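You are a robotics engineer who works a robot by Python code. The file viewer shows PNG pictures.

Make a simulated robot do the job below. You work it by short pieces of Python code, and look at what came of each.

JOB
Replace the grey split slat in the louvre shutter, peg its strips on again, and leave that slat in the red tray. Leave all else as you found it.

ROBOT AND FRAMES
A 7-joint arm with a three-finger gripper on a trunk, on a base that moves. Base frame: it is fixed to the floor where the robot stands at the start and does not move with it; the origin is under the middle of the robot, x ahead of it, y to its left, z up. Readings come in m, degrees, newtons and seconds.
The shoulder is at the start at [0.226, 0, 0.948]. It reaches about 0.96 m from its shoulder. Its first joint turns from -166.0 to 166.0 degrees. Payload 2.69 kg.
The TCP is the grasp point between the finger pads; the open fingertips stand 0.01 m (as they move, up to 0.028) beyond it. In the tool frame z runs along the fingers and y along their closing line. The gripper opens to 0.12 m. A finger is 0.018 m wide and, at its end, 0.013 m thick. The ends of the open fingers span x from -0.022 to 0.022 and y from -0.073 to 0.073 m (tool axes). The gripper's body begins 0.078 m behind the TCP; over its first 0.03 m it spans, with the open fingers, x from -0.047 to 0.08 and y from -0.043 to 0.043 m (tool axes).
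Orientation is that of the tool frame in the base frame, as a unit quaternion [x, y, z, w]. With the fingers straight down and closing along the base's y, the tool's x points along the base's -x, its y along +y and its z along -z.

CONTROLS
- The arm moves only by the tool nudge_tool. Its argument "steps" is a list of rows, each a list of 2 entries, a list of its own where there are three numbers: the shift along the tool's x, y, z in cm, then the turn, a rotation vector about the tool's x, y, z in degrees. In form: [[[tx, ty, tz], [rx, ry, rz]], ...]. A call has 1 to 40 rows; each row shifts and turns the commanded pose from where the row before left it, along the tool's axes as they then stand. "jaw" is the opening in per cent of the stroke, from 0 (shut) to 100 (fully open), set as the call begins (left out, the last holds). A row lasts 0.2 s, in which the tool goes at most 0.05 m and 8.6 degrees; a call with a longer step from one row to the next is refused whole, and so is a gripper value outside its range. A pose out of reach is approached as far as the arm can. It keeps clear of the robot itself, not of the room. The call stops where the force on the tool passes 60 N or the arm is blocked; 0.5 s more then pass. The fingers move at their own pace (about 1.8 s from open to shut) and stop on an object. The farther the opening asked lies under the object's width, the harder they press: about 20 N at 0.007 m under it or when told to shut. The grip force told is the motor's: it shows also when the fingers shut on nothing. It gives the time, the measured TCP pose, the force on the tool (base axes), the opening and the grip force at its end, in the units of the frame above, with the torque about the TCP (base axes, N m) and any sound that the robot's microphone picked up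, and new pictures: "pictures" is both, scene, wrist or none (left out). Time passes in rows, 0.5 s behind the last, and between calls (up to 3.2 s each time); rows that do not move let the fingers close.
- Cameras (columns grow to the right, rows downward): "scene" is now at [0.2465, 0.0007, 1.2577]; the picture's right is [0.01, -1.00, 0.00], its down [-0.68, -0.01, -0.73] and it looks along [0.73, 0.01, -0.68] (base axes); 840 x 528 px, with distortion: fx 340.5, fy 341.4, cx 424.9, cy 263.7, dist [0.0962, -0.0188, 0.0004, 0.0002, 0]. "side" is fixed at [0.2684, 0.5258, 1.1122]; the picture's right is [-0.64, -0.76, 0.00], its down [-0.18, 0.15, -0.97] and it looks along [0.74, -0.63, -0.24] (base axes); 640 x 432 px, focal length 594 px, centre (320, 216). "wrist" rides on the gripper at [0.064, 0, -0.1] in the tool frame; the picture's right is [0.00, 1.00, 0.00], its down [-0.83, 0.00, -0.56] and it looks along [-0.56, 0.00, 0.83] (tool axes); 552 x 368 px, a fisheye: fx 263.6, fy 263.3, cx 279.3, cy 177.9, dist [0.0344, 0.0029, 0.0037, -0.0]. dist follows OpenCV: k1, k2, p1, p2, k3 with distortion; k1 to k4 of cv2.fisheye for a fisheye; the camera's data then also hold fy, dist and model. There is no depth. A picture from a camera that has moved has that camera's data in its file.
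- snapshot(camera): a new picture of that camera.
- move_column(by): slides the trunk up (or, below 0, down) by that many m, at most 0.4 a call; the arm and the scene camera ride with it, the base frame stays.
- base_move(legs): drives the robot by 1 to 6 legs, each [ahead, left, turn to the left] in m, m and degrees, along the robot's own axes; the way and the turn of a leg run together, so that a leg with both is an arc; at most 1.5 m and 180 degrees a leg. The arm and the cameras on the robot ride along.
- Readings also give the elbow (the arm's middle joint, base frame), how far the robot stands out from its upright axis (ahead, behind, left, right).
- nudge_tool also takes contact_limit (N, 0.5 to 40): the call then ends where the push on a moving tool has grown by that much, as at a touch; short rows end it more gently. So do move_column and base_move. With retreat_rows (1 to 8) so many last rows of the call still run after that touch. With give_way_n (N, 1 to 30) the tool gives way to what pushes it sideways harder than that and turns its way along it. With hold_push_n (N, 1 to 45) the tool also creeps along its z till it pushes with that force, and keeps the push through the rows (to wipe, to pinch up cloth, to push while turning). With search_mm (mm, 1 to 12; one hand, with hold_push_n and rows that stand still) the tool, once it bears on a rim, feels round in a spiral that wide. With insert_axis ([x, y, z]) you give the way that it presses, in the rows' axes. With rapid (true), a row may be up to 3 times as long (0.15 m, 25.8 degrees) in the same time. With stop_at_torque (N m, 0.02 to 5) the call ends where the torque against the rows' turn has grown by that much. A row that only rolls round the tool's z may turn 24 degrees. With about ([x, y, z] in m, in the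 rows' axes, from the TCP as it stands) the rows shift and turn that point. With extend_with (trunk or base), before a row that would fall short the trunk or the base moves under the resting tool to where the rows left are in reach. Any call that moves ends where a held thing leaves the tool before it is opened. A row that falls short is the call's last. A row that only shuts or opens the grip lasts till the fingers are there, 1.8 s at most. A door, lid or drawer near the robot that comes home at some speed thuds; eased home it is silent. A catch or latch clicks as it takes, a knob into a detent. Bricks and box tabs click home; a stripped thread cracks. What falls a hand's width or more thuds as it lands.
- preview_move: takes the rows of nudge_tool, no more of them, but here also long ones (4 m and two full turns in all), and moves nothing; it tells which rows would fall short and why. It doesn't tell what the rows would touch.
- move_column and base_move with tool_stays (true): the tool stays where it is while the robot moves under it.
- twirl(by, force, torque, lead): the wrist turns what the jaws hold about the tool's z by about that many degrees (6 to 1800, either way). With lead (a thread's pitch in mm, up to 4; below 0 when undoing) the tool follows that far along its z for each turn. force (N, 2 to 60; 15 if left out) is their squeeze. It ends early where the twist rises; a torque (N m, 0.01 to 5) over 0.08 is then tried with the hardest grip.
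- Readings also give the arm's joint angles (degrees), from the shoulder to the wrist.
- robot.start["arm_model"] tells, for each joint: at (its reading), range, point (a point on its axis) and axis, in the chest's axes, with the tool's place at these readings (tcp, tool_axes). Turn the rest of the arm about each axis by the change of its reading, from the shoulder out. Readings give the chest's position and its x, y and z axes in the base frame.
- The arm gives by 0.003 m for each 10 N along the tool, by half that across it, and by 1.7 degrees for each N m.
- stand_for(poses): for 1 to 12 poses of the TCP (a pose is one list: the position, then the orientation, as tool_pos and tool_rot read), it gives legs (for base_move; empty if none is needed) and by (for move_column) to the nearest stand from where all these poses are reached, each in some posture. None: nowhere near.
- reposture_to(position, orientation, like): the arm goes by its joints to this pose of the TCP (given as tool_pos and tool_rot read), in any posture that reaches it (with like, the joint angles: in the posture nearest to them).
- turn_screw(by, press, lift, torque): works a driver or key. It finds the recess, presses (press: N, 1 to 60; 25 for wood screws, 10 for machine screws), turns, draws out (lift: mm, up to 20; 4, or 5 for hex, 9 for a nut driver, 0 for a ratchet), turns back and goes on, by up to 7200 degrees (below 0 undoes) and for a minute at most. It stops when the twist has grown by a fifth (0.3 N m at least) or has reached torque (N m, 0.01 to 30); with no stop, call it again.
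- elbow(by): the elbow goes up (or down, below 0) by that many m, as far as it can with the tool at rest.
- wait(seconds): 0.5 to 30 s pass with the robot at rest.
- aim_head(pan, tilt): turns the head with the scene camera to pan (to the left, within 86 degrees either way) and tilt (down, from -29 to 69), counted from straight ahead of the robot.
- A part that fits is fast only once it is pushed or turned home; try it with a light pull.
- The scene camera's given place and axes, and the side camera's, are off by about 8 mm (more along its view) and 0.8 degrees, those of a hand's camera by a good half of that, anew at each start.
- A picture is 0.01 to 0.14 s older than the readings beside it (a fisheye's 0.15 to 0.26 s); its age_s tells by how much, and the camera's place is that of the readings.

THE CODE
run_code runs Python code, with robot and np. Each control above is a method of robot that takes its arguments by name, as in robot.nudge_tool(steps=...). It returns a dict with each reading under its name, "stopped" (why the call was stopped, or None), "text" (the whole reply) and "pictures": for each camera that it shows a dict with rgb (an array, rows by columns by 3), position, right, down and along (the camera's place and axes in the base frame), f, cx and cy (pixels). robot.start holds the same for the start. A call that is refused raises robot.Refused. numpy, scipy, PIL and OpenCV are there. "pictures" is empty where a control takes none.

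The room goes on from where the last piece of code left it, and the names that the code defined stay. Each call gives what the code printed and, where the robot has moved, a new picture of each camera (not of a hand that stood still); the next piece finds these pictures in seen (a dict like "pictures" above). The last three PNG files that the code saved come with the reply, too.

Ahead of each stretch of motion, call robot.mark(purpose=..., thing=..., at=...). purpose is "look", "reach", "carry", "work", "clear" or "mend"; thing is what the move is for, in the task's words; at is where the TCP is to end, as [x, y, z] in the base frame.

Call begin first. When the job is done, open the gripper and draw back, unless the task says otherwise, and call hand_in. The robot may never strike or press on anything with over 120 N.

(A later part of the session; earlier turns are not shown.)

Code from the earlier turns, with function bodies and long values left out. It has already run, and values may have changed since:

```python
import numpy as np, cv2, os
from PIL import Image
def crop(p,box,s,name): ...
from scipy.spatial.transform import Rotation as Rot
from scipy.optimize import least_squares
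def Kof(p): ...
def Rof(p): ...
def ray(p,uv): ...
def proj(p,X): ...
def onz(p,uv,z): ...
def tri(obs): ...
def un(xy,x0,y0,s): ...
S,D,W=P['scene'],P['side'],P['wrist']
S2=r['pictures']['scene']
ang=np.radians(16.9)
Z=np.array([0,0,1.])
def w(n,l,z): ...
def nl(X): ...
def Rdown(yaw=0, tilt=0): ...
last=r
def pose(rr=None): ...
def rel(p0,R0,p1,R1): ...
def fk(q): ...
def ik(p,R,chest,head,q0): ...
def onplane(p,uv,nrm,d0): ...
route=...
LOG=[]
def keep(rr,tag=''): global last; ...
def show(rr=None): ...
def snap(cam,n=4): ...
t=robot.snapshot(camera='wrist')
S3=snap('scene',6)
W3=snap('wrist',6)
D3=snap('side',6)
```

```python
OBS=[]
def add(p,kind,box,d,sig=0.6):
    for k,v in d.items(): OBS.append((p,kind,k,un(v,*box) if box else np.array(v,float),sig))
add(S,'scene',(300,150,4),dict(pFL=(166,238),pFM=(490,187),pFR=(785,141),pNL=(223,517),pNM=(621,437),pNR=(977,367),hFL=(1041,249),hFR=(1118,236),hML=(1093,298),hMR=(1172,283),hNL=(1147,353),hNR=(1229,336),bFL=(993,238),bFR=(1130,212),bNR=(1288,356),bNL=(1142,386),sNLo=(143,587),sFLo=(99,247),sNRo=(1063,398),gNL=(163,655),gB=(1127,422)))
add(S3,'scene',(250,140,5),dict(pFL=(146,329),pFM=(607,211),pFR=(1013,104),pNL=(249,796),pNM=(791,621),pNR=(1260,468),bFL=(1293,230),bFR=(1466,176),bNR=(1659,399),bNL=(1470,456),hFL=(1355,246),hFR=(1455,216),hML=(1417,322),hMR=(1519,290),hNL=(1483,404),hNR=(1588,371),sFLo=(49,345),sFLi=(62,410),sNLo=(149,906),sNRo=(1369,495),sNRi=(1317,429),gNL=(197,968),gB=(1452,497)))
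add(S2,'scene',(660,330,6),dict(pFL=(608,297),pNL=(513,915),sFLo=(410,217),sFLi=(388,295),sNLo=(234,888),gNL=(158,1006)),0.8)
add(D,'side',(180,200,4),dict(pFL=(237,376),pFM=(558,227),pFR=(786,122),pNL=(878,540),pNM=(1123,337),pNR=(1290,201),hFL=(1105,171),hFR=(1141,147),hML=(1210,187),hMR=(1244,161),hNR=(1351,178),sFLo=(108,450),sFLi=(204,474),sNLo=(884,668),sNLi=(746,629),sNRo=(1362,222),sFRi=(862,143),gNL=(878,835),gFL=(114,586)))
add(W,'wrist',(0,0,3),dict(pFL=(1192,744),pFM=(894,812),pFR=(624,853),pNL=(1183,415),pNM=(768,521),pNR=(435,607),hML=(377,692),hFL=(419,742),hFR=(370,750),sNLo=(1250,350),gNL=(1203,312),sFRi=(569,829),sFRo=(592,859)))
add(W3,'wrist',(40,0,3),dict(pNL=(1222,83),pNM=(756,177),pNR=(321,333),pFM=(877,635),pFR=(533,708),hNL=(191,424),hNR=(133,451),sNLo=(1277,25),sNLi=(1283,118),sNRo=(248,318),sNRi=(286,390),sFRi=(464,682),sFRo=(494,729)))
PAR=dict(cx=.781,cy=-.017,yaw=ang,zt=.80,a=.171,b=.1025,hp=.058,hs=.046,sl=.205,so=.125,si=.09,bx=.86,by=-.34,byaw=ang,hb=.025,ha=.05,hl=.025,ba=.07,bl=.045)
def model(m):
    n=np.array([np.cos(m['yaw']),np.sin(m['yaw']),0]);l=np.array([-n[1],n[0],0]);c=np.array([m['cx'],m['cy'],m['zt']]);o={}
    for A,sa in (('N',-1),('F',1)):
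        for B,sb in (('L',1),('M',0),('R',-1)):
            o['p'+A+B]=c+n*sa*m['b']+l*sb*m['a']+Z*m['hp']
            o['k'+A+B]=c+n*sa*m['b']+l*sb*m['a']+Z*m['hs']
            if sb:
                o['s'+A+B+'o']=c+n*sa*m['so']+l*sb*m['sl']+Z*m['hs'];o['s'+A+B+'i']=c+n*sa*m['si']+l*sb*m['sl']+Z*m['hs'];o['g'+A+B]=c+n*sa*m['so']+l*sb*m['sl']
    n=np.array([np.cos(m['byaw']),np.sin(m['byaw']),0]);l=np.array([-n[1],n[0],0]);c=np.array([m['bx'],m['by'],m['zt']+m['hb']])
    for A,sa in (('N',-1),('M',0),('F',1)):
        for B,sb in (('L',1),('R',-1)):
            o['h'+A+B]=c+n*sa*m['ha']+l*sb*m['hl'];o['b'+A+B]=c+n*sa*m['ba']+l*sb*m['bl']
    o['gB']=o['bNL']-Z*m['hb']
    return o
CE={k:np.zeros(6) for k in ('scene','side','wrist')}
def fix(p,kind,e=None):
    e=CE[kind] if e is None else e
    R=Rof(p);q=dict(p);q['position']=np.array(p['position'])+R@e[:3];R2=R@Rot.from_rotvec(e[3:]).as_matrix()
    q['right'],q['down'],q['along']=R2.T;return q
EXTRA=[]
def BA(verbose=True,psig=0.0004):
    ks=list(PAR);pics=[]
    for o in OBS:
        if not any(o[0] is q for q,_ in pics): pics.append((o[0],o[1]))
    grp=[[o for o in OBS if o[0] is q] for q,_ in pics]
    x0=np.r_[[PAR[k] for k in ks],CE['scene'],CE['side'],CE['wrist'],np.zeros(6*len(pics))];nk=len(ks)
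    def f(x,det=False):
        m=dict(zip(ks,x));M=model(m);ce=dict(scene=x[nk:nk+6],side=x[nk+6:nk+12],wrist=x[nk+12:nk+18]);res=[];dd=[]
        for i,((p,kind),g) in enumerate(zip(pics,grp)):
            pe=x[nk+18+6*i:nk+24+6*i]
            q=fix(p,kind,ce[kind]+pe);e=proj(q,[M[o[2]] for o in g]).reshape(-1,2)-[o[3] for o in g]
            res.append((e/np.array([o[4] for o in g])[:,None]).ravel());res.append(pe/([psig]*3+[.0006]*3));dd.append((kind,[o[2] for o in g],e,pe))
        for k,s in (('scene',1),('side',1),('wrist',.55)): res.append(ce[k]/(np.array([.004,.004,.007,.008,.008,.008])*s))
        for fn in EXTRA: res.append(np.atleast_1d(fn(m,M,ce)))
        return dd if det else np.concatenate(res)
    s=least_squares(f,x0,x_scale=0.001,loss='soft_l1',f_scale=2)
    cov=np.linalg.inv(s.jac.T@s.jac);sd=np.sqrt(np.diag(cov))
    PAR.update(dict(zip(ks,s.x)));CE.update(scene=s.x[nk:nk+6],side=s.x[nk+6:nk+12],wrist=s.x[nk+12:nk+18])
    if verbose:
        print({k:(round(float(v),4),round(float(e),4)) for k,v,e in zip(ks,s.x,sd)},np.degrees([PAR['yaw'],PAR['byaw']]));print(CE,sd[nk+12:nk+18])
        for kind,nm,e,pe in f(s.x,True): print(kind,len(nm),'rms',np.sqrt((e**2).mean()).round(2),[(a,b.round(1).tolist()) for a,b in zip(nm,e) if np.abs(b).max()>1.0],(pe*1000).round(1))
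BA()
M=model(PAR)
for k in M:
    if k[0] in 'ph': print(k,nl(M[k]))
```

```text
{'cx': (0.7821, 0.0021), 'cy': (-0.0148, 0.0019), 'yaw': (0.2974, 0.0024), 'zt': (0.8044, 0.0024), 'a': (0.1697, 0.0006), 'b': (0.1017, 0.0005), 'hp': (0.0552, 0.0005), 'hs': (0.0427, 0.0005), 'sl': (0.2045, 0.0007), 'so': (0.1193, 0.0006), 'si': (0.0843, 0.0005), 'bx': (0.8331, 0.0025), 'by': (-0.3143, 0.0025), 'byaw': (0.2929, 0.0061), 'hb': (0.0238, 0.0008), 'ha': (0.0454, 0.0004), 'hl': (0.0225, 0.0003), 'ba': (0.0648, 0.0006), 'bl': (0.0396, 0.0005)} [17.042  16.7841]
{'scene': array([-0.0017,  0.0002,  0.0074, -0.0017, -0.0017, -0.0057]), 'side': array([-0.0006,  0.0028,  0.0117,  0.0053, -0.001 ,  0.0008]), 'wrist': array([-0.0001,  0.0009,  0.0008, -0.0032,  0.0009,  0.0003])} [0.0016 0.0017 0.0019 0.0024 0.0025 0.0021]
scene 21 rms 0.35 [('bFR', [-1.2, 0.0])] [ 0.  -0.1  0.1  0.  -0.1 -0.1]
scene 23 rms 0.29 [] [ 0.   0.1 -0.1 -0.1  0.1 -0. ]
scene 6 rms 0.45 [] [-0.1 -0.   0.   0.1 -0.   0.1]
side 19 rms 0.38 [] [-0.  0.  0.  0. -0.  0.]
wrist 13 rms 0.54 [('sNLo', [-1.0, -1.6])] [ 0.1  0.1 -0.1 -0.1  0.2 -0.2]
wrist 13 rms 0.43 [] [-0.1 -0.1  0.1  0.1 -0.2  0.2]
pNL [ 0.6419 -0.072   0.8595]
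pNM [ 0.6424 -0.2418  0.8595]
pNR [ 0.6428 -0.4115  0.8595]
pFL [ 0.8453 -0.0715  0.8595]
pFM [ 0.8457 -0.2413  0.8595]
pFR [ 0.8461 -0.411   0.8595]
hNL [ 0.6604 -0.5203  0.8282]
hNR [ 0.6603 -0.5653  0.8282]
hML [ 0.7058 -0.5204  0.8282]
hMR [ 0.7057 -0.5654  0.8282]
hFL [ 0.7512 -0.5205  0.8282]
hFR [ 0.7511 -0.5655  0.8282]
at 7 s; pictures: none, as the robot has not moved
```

```python
from scipy.spatial.transform import Slerp
def mkrows(wps,start=None,v=0.04,av=7.5,rad=0.02,acc=0.35,vend=0.0):
    p0,R0=start or pose()
    Ps=[p0]+[np.array(a,float) for a,_ in wps];Rs=[R0]+[b for _,b in wps]
    rots=Rot.from_matrix(np.array(Rs));sl=Slerp(np.arange(len(Ps)),rots)
    pts=[];us=[]
    ln=[np.linalg.norm(Ps[i+1]-Ps[i])+1e-9 for i in range(len(Ps)-1)]
    lin=lambda u:(lambda i:Ps[i]+(Ps[i+1]-Ps[i])*(u-i))(min(int(u),len(Ps)-2))
    U=np.linspace(0,len(Ps)-1,200*(len(Ps)-1)+1);X=np.array([lin(u) for u in U])
    for i in range(1,len(Ps)-1):
        r_=min(rad[i-1] if hasattr(rad,'__len__') else rad,ln[i-1]*.5,ln[i]*.5)
        if r_<=0: continue
        ua,ub=i-r_/ln[i-1],i+r_/ln[i];A,B=lin(ua),lin(ub)
        for j in np.where((U>ua)&(U<ub))[0]:
            t=.5*(U[j]-ua)/(i-ua) if U[j]<=i else .5+.5*(U[j]-i)/(ub-i)
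            X[j]=(1-t)**2*A+2*t*(1-t)*Ps[i]+t*t*B
    RR=sl(U);ds=np.maximum(np.linalg.norm(np.diff(X,axis=0),axis=1)/v,np.degrees((RR[:-1].inv()*RR[1:]).magnitude())/av)+1e-12
    s=np.r_[0,np.cumsum(ds)];T=s[-1]
    sp=np.minimum(1,np.minimum(np.sqrt(2*acc*(s+1e-4)),np.sqrt(vend**2+2*acc*(T-s+1e-4))))
    tt=np.r_[0,np.cumsum(ds/((sp[1:]+sp[:-1])/2))];n=max(1,int(np.ceil(tt[-1])))
    tq=np.linspace(0,tt[-1],n+1)[1:];uq=np.clip(np.interp(tq,tt,U),0,U[-1]);rows=[];pa,Ra=p0,R0
    for u in uq:
        pb=np.array([np.interp(u,U,X[:,k]) for k in range(3)]);Rb=sl(u).as_matrix();rows.append(rel(pa,Ra,pb,Rb));pa,Ra=pb,Rb
    return rows
STILL=[[0,0,0],[0,0,0]]
def go(wps,jaw=None,tag='',v=0.04,av=7.5,rad=0.02,pre=0,post=0,start=None,acc=0.35,**kw):
    rows=[STILL]*pre+mkrows(wps,start,v,av,rad,acc)+[STILL]*post
    if jaw is not None: kw['jaw']=float(jaw)
    rr=keep(robot.nudge_tool(steps=rows,**kw),tag);rr['target']=wps[-1];show(rr)
    p,R=pose();print('    rows',len(rows),'err mm',(nl(p-wps[-1][0])*1000).round(1),'deg',nl(np.degrees(Rot.from_matrix(R@wps[-1][1].T).as_rotvec())).round(2))
    return rr
ang=np.radians(17.0); N=np.array([np.cos(ang),np.sin(ang),0]); L=np.array([-np.sin(ang),np.cos(ang),0])
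R0d=Rdown()
tg=M['pNR']+Z*0.045
robot.mark(purpose='reach',thing='near right peg',at=list(M['pNR']+Z*0.016))
go([(tg+Z*0.04,R0d),(tg,R0d)],jaw=28,tag='hoverNR',rad=0.03,post=1)
W4=snap('wrist',6);S4=snap('scene');D4=snap('side')
p,R=W4['tool']; print(R.T@(W4['position']-p), (R.T@Rof(W4)).round(4).tolist())
crop(W4,(100,0,460,300),4,'a.png');crop(D4,(420,150,600,300),7,'b.png');crop(S4,(440,140,600,280),7,'c.png')
```

```text
t 9.1 stopped None nlz [ 0.6435 -0.4126  0.903 ] F(nlz) [0.  0.  0.4] T [-0.02  0.02  0.03] grip 0.0332 0.0 q [-38.6, 108.1, 82.1, 119.0, 70.4, 87.9, 81.5] chest z 1.0239
    ["joints allow a turn about the tool's z of: [90.0, -260.0]"]
    rows 10 err mm [ 1.4  0.  -1.5] deg [0.02 0.11 0.14]
[ 0.0624  0.0007 -0.0997] [[0.0039, -0.8287, -0.5597], [1.0, 0.003, 0.0026], [-0.0005, -0.5597, 0.8287]]
at 9 s; pictures: scene, wrist, side, a.png, b.png, c.png
```

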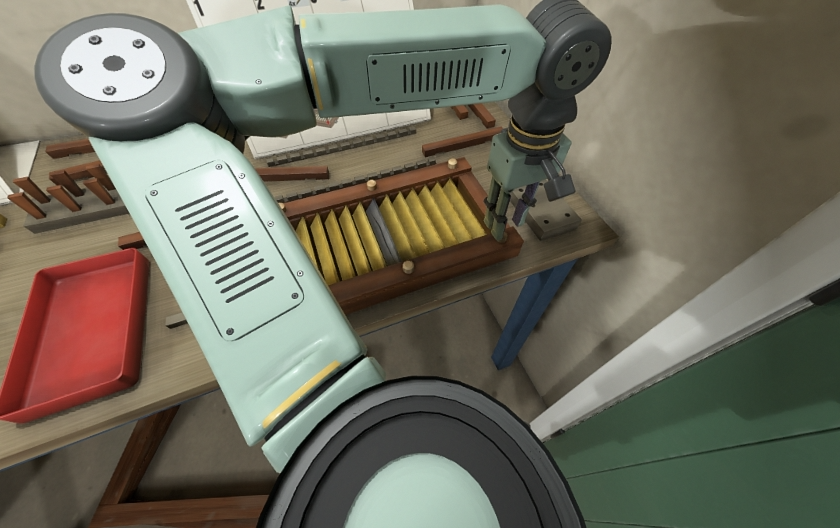

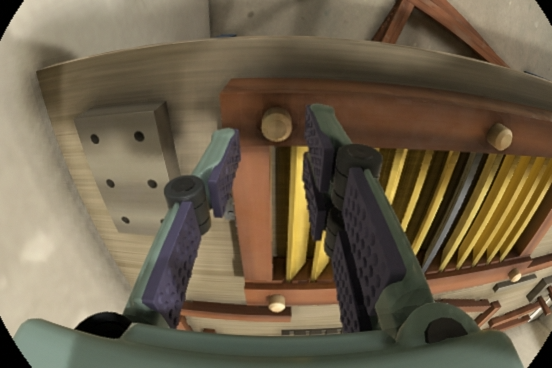

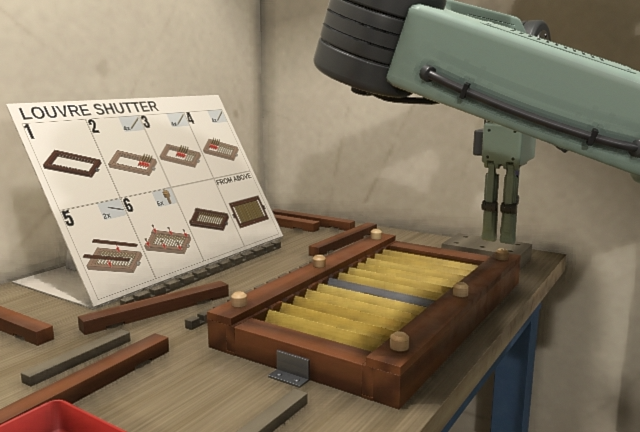

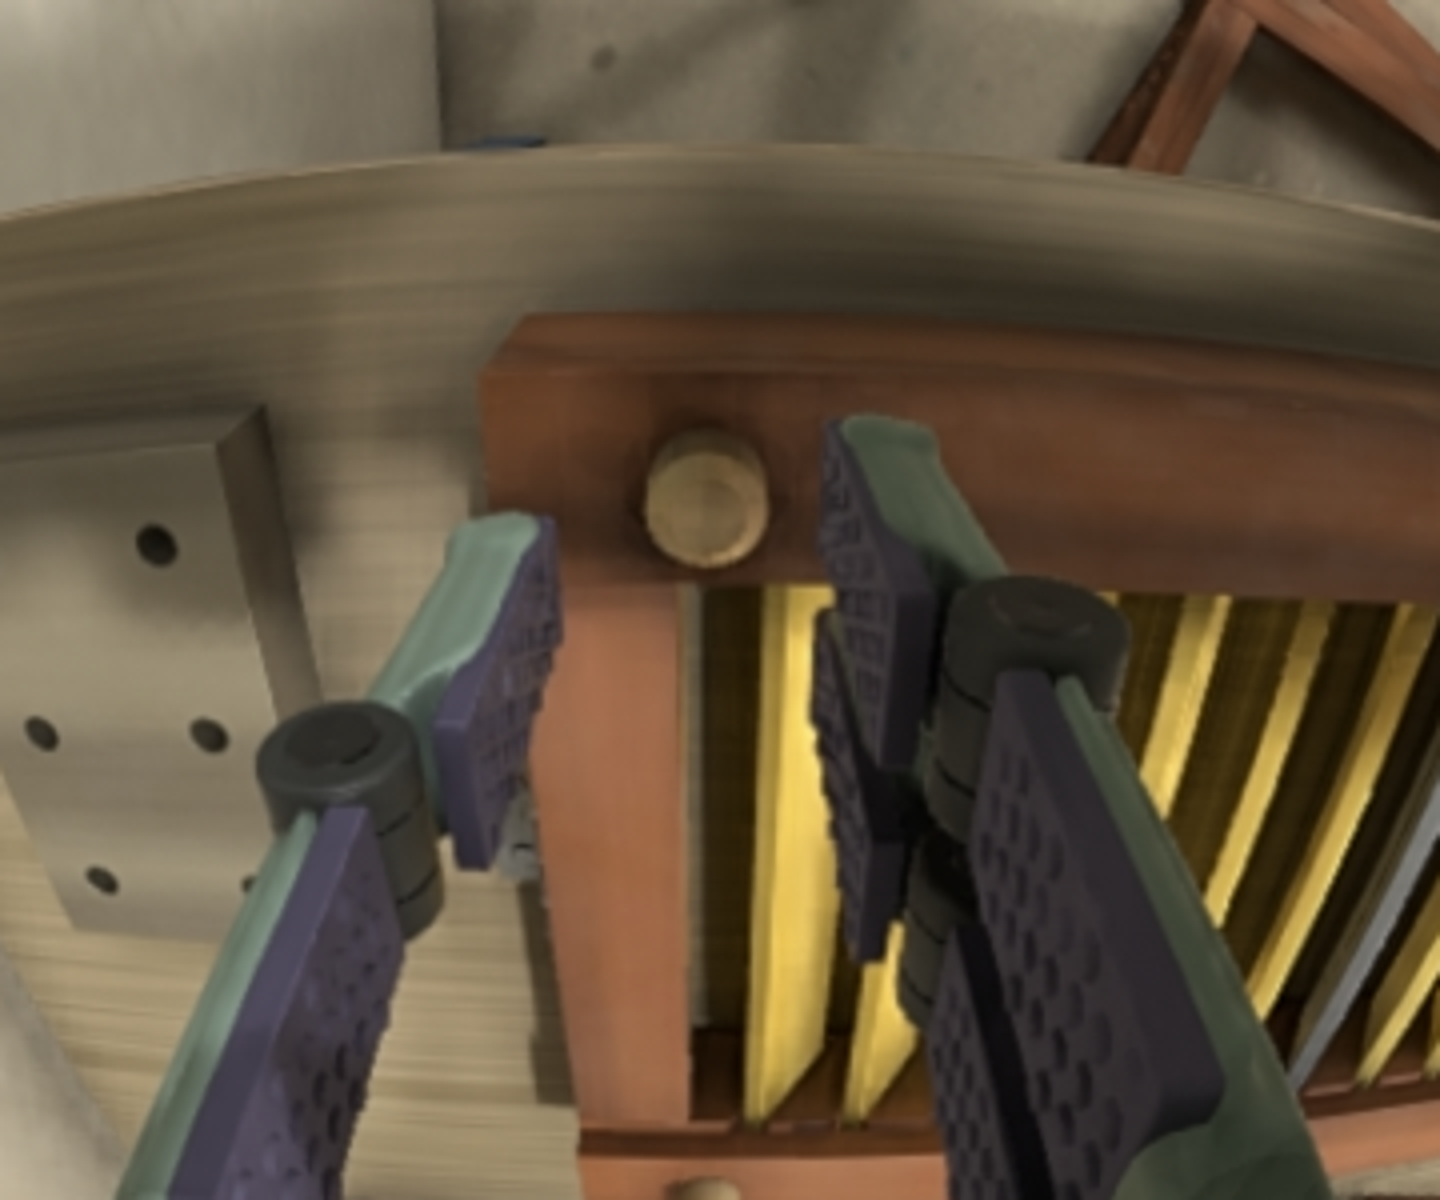

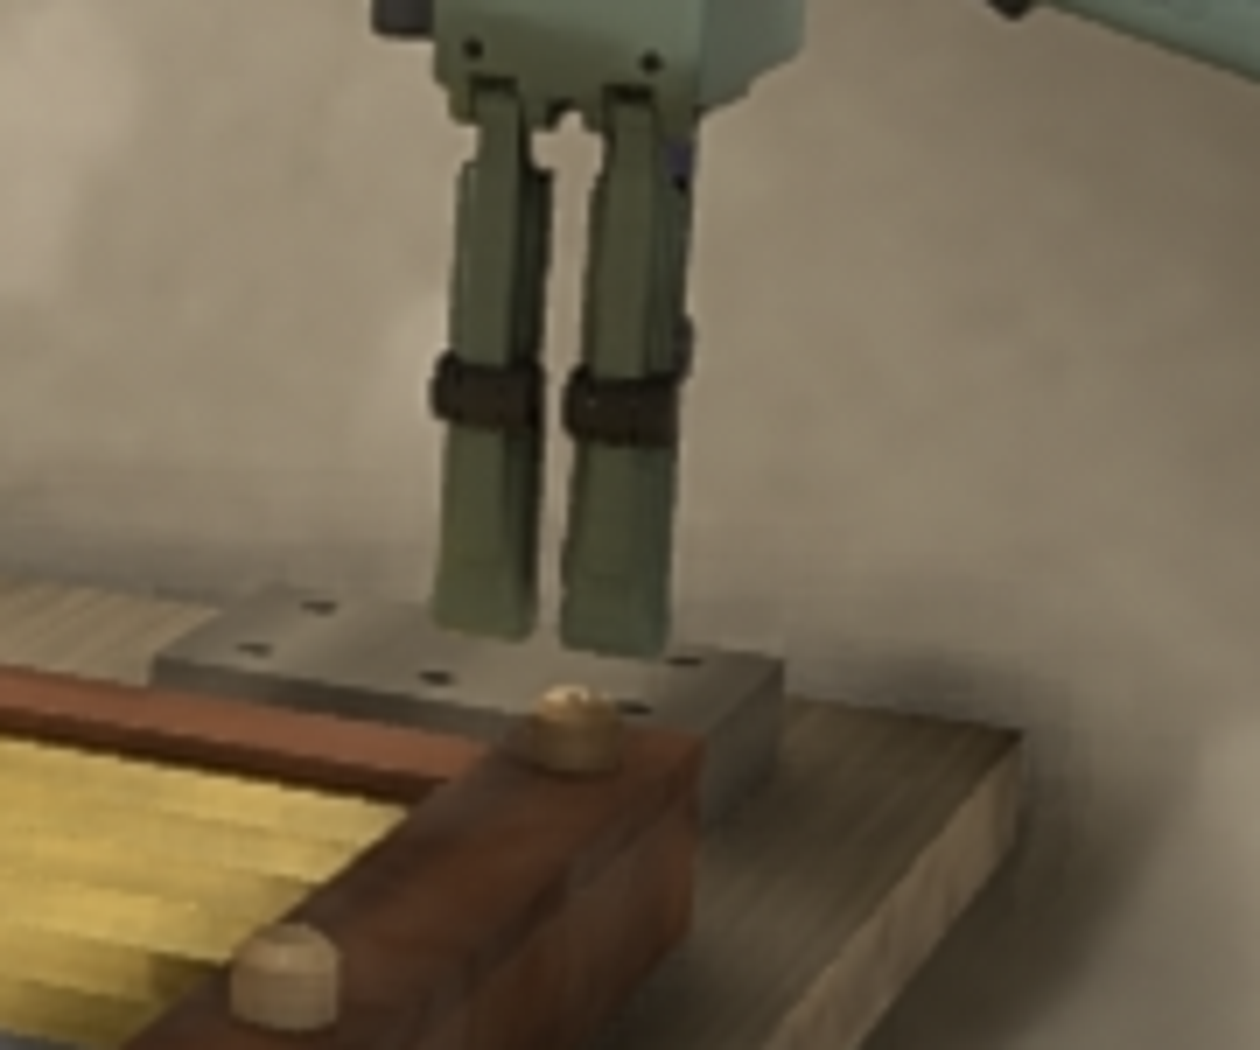

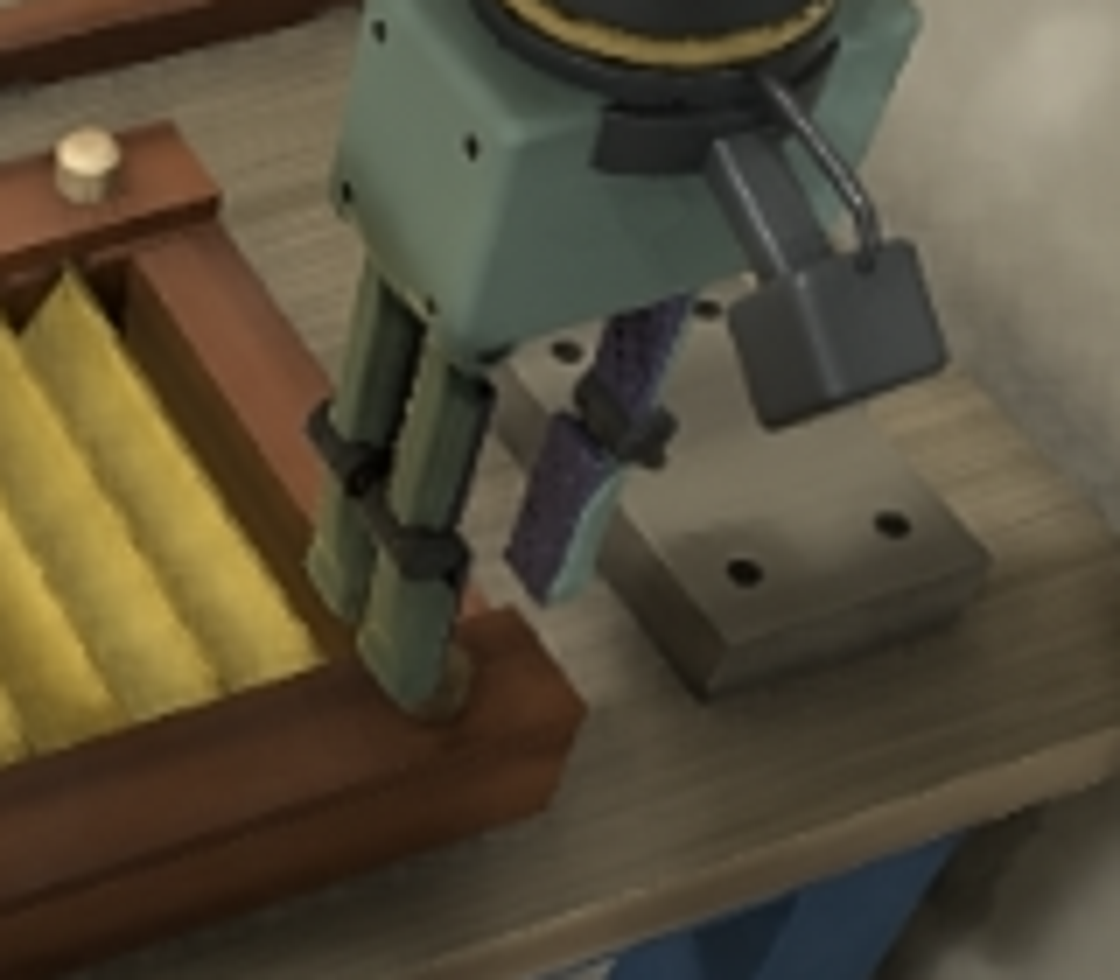

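```python
add(W4,'wrist',(100,0,4),dict(pNR=(707,509),hNL=(157,546),hML=(209,735),hMR=(41,733),hFR=(102,880),bNL=(217,442),gB=(263,402),sNRo=(479,375),gNR=(526,313),sFRi=(578,1156)),0.5)
add(W4,'wrist',None,dict(pNM=(503,138.5),pFR=(276,305.5),hNR=(94.5,138.5)),1.2)
add(D4,'side',(420,150,7),dict(hFL=(254,650),hFR=(318,606),hML=(435,678),hNL=(633,709),hNR=(682,661),bNR=(785,660),bFL=(153,658),sNRo=(703,738)))
add(S4,'scene',(440,140,7),dict(pFR=(87,152),hFL=(567,351),hFR=(707,308),hNL=(744,572),hNR=(891,524),sFRo=(175,121),sFRi=(220,195),sNRo=(588,707),gNR=(548,806),bNR=(990,556),bNL=(727,645),gB=(704,700)))
BA()
M=model(PAR)
for k in M:
    if k[0] in 'ph': print(k,nl(M[k]))
# hand-eye from pads
camT=dict(W4);Rn=np.array([[0,1,0],[-.829,0,-.559],[-.559,0,.829]])
camT.update(position=np.array([.064,0,-.1]),right=Rn[0],down=Rn[1],along=Rn[2])
fo=un([(316,442),(342,541),(1097,371),(1069,468),(1066,514),(1037,600)],40,0,3)
fc=un([(556,519),(563,637),(826,424),(819,550),(817,612),(811,718)],100,0,4)
def pads(op,z,hw,c): return np.array([[hw,-op/2,z],[-hw,-op/2,z],[c+hw,op/2,z],[c-hw,op/2,z],[-c+hw,op/2,z],[-c-hw,op/2,z]])
def f(x):
    q=fix(camT,'wrist',x[:6])
    return np.r_[(proj(q,pads(.1198+x[10],x[6],x[8],x[9]))-fo).ravel()/.6,(proj(q,pads(.0332+x[10],x[7],x[8],x[9]))-fc).ravel()/.6,x[:3]/.003,x[3:6]/.005,(x[6]-.010)/.0007,(x[8]-.009)/.001,(x[9]-.013)/.001,x[10]/.001]
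s=least_squares(f,[0,0,0,0,0,0,.01,.027,.009,.013,0],x_scale=.001);print(s.x,s.fun.round(1),np.sqrt(np.diag(np.linalg.inv(s.jac.T@s.jac))))
HE=fix(camT,'wrist',s.x[:6]);print(HE['position'],Rof(HE))
q=fix(W4,'wrist');p,R=W4['tool'];print('BA cam in tool',R.T@(q['position']-p),R.T@Rof(q))
```

```text
{'cx': (0.7827, 0.0012), 'cy': (-0.0131, 0.0013), 'yaw': (0.2995, 0.0017), 'zt': (0.8045, 0.0022), 'a': (0.1699, 0.0004), 'b': (0.1018, 0.0003), 'hp': (0.0549, 0.0005), 'hs': (0.0426, 0.0004), 'sl': (0.2047, 0.0004), 'so': (0.1194, 0.0004), 'si': (0.0845, 0.0004), 'bx': (0.8337, 0.0014), 'by': (-0.3119, 0.0015), 'byaw': (0.2955, 0.0043), 'hb': (0.0244, 0.0005), 'ha': (0.0452, 0.0003), 'hl': (0.0225, 0.0002), 'ba': (0.065, 0.0004), 'bl': (0.0398, 0.0004)} [17.1596 16.9321]
{'scene': array([-0.0021,  0.0001,  0.0075, -0.0013, -0.0039, -0.0073]), 'side': array([-0.0008,  0.0029,  0.0099,  0.0058, -0.0029,  0.0001]), 'wrist': array([ 0.0011,  0.0012,  0.0012, -0.0028,  0.0025, -0.0011])} [0.0013 0.0015 0.0017 0.002  0.002  0.0017]
scene 21 rms 0.36 [('bFR', [-1.2, -0.1])] [ 0.1 -0.1  0.1  0.  -0.  -0.1]
scene 23 rms 0.28 [] [ 0.   0.1 -0.1 -0.   0.1 -0.1]
scene 6 rms 0.47 [] [-0.  -0.   0.   0.1  0.   0.1]
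side 19 rms 0.42 [] [ 0.   0.1  0.  -0.1  0.   0. ]
wrist 13 rms 0.54 [('sNLo', [-1.0, -1.7])] [-0.   0.2 -0.2 -0.3  0.1 -0.2]
wrist 13 rms 0.42 [] [-0.1  0.2 -0.  -0.1 -0.2  0.1]
wrist 13 rms 0.39 [('sFRi', [0.3, -1.0])] [ 0.2 -0.4  0.3  0.4  0.2  0.1]
side 8 rms 0.29 [] [-0.  -0.1 -0.   0.2 -0.  -0. ]
scene 12 rms 0.27 [] [-0.1  0.  -0.  -0.1 -0.1  0. ]
pNL [ 0.6424 -0.0718  0.8595]
pNM [ 0.6428 -0.2417  0.8595]
pNR [ 0.6433 -0.4116  0.8595]
pFL [ 0.846  -0.0712  0.8595]
pFM [ 0.8465 -0.2411  0.8595]
pFR [ 0.847  -0.411   0.8595]
hNL [ 0.6608 -0.5194  0.8289]
hNR [ 0.6608 -0.5645  0.8289]
hML [ 0.7061 -0.5195  0.8289]
hMR [ 0.706  -0.5645  0.8289]
hFL [ 0.7513 -0.5195  0.8289]
hFR [ 0.7512 -0.5646  0.8289]
[ 0.0036 -0.0011  0.0065  0.0023  0.0028 -0.0011  0.0097  0.0284  0.0088  0.0129  0.0004] [ 0.1  2.1 -0.1 -2.2 -0.3 -1.   2.   1.6 -2.7  0.5  0.4 -0.8 -0.4  0.1  0.7  0.8  0.2 -1.1  0.4  0.7 -0.  -1.3 -0.2  0.3  1.2 -0.4  2.2  0.5  0.6 -0.2 -0.5
 -0.2 -0.1  0.4] [0.0006 0.0007 0.0007 0.0047 0.0044 0.0019 0.0007 0.0008 0.0001 0.0001 0.0004]
[ 0.0613  0.0036 -0.094 ] [[ 0.0025 -0.8304 -0.5572]
 [ 1.      0.0011  0.0028]
 [-0.0017 -0.5572  0.8304]]
BA cam in tool [ 0.0607  0.0018 -0.0994] [[ 0.0062 -0.8271 -0.562 ]
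 [ 1.      0.0041  0.0051]
 [-0.0019 -0.562   0.8271]]
at 9 s; pictures: none, as the robot has not moved
```

```python
print('peg in tool',onz(HE,un((707,509),100,0,4),0.0489))
# pad corners in the fitted world
q=fix(W4,'wrist');Rw=Rof(q)@Rof(HE).T;pw=q['position']-Rw@HE['position'];print('hand by camera',nl(pw),nl(np.degrees(Rot.from_matrix(Rw@R0d.T).as_rotvec())))
pts=pw+pads(.0336,.0284,.0088,.0129)@Rw.T
print(nl(pts))
def overlay(p,kind,box,s,pts,name,lines=None):
    im=np.array(Image.fromarray(p['rgb']).crop(box).resize(((box[2]-box[0])*s,(box[3]-box[1])*s),Image.BICUBIC))
    q=fix(p,kind) if kind else p
    cv=lambda X:(proj(q,X).reshape(-1,2)-[box[0]-.5,box[1]-.5])*s
    if len(pts):
        for u in cv(pts): cv2.circle(im,tuple(int(round(a)) for a in u),2,(0,255,255),-1)
    for a,b in (lines or []):
        u=cv(np.linspace(a,b,30)); cv2.polylines(im,[np.round(u*16).astype(np.int32)],False,(0,255,0),1,cv2.LINE_AA,4)
    Image.fromarray(im).save(name)
out=pts+np.sign(nl(pts)[:,1]-nl(pw)[1])[:,None]*L*.0125
overlay(D4,'side',(470,210,530,270),14,np.r_[pts,out,[M['pNR']]],'a.png')
overlay(S4,'scene',(475,195,540,260),14,np.r_[pts,out,[M['pNR']]],'b.png')
```

```text
peg in tool [0.0014 0.0022 0.0489]
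hand by camera [ 0.6447 -0.4141  0.9087] [ 0.0317 -0.2196  0.3509]
[[ 0.6361 -0.431   0.8803]
 [ 0.6537 -0.4309  0.8803]
 [ 0.623  -0.3974  0.8802]
 [ 0.6406 -0.3973  0.8803]
 [ 0.6488 -0.3973  0.8803]
 [ 0.6664 -0.3972  0.8804]]
at 9 s; pictures: a.png, b.png
```

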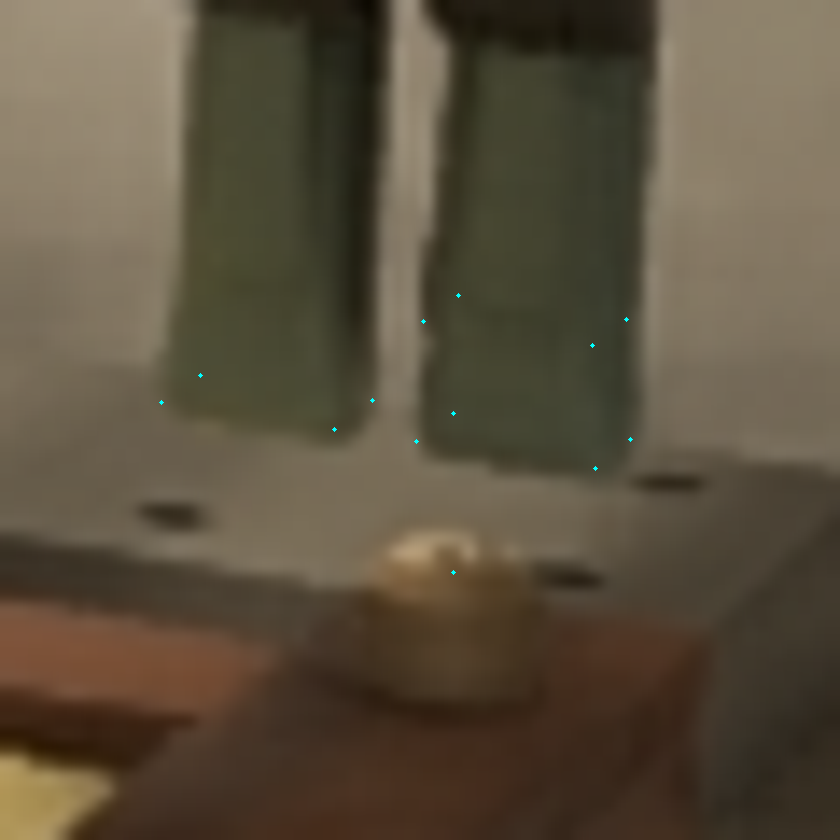

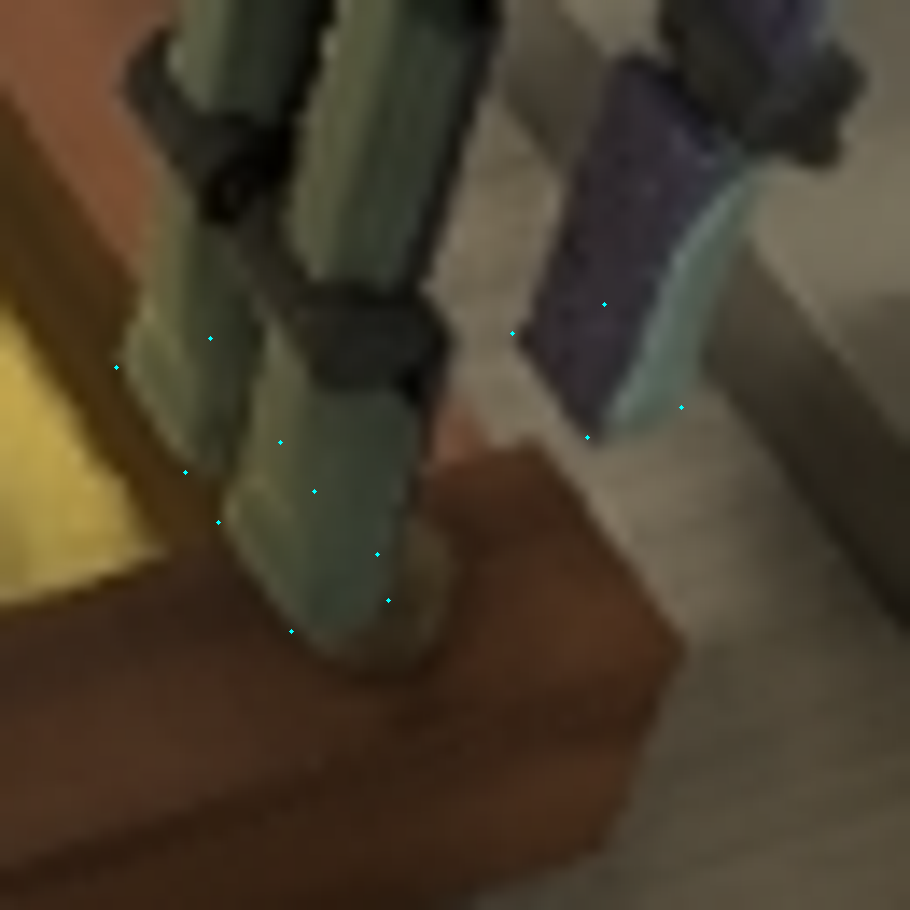

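```python
p,R=pose()
tg=p+w(-0.0008,0.0023,-0.0303)
go([(tg+Z*0.018,R0d),(tg,R0d)],tag='downNR',contact_limit=5,rad=0.005,v=0.015)
if last['stopped'] is None:
    keep(robot.nudge_tool(steps=[STILL],jaw=0),'gripNR');show()
W5=snap('wrist',6);D5=snap('side')
crop(W5,(200,60,360,220),7,'a.png');crop(D5,(460,200,540,280),12,'b.png')
```

```text
t 10.8 stopped None nlz [ 0.6435 -0.4095  0.8734] F(nlz) [0.5 0.3 0. ] T [-0.01 -0.01 -0.02] grip 0.0332 0.1 q [-38.4, 106.2, 85.5, 120.5, 73.7, 85.7, 80.8] chest z 1.0239
    ["joints allow a turn about the tool's z of: [90.0, -260.0]"]
    rows 5 err mm [0.8 0.7 0.7] deg [0.02 0.11 0.14]
t 11.6 stopped None nlz [ 0.6436 -0.4092  0.8733] F(nlz) [ 0.6  1.1 -0.7] T [ 0.04 -0.02 -0.06] grip 0.0176 19.6 q [-38.4, 106.2, 85.5, 120.5, 73.8, 85.7, 80.8] chest z 1.0239
    ['mean force: [-0.35, 0.61, 0.12]', "joints allow a turn about the tool's z of: [90.0, -260.0]"]
at 12 s; pictures: scene, wrist, side, a.png, b.png
```

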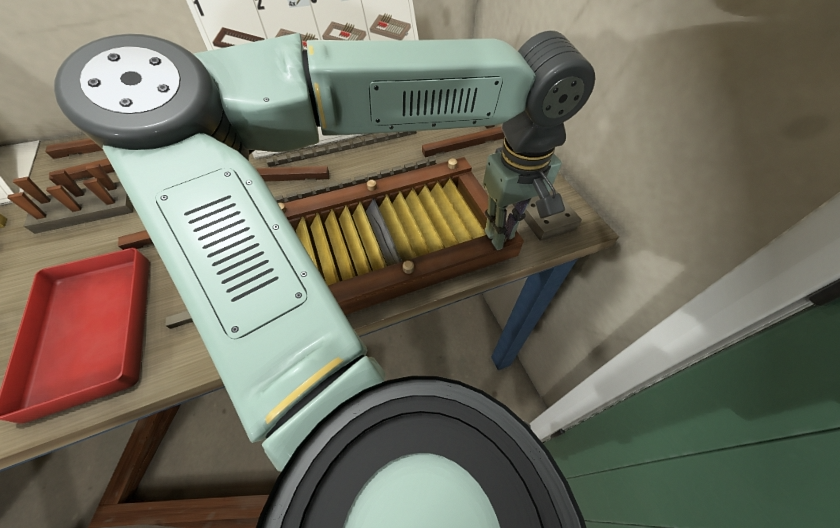

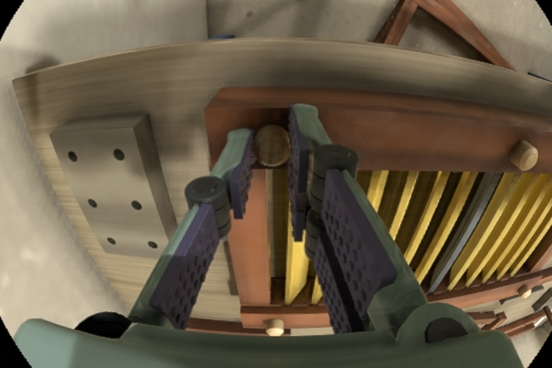

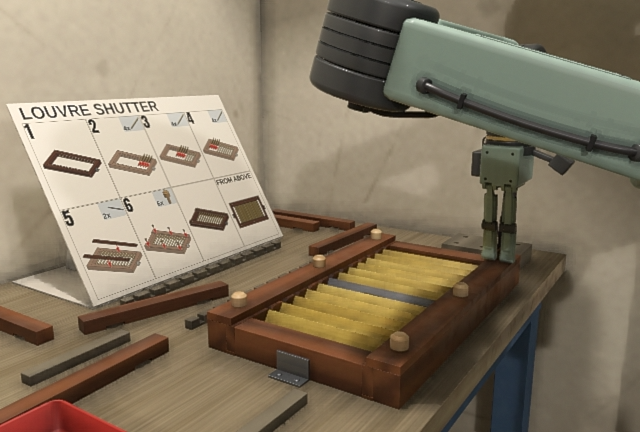

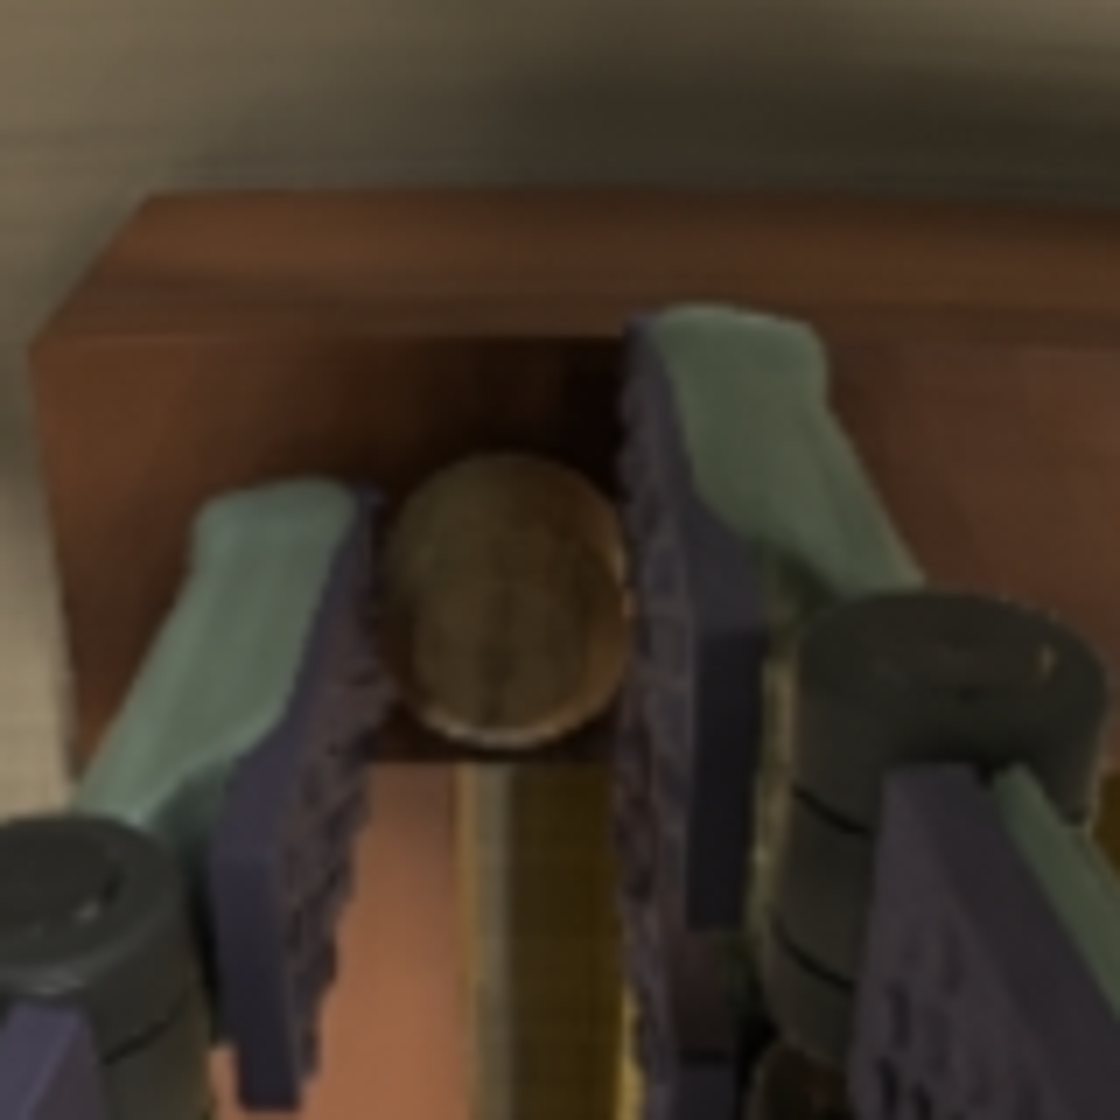

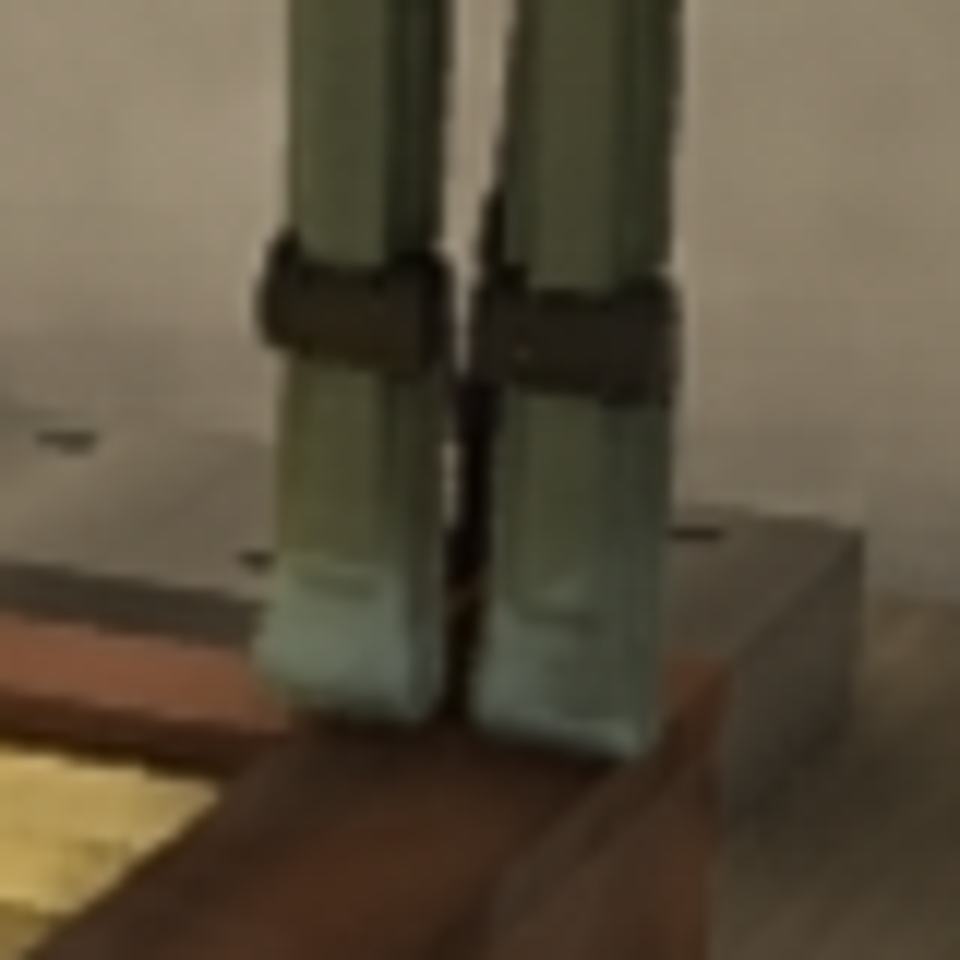

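```python
GR={}
GR['NR']=dict(pose=pose(),pic=W5)
p,R=pose()
robot.mark(purpose='work',thing='near right peg',at=list(p+Z*0.042))
go([(p+Z*0.042,R)],tag='pullNR',contact_limit=35,v=0.008,acc=0.25)
W6=snap('wrist',6);D6=snap('side');S6=snap('scene')
crop(W6,(200,60,360,220),7,'a.png');crop(D6,(460,200,540,280),12,'b.png');crop(S6,(475,195,540,260),14,'c.png')
```

```text
t 14.3 stopped None nlz [ 0.643  -0.4111  0.9162] F(nlz) [ 0.  -0.3 -0.3] T [-0.02 -0.02 -0.04] grip 0.0172 19.3 q [-38.9, 108.8, 80.5, 118.5, 69.0, 89.1, 81.8] chest z 1.0239
    ["joints allow a turn about the tool's z of: [90.0, -260.0]", 'heard: pop']
    rows 10 err mm [-0.6 -1.8  0.9] deg [-0.11  0.02  0.  ]
at 14 s; pictures: scene, wrist, side, a.png, b.png, c.png
```

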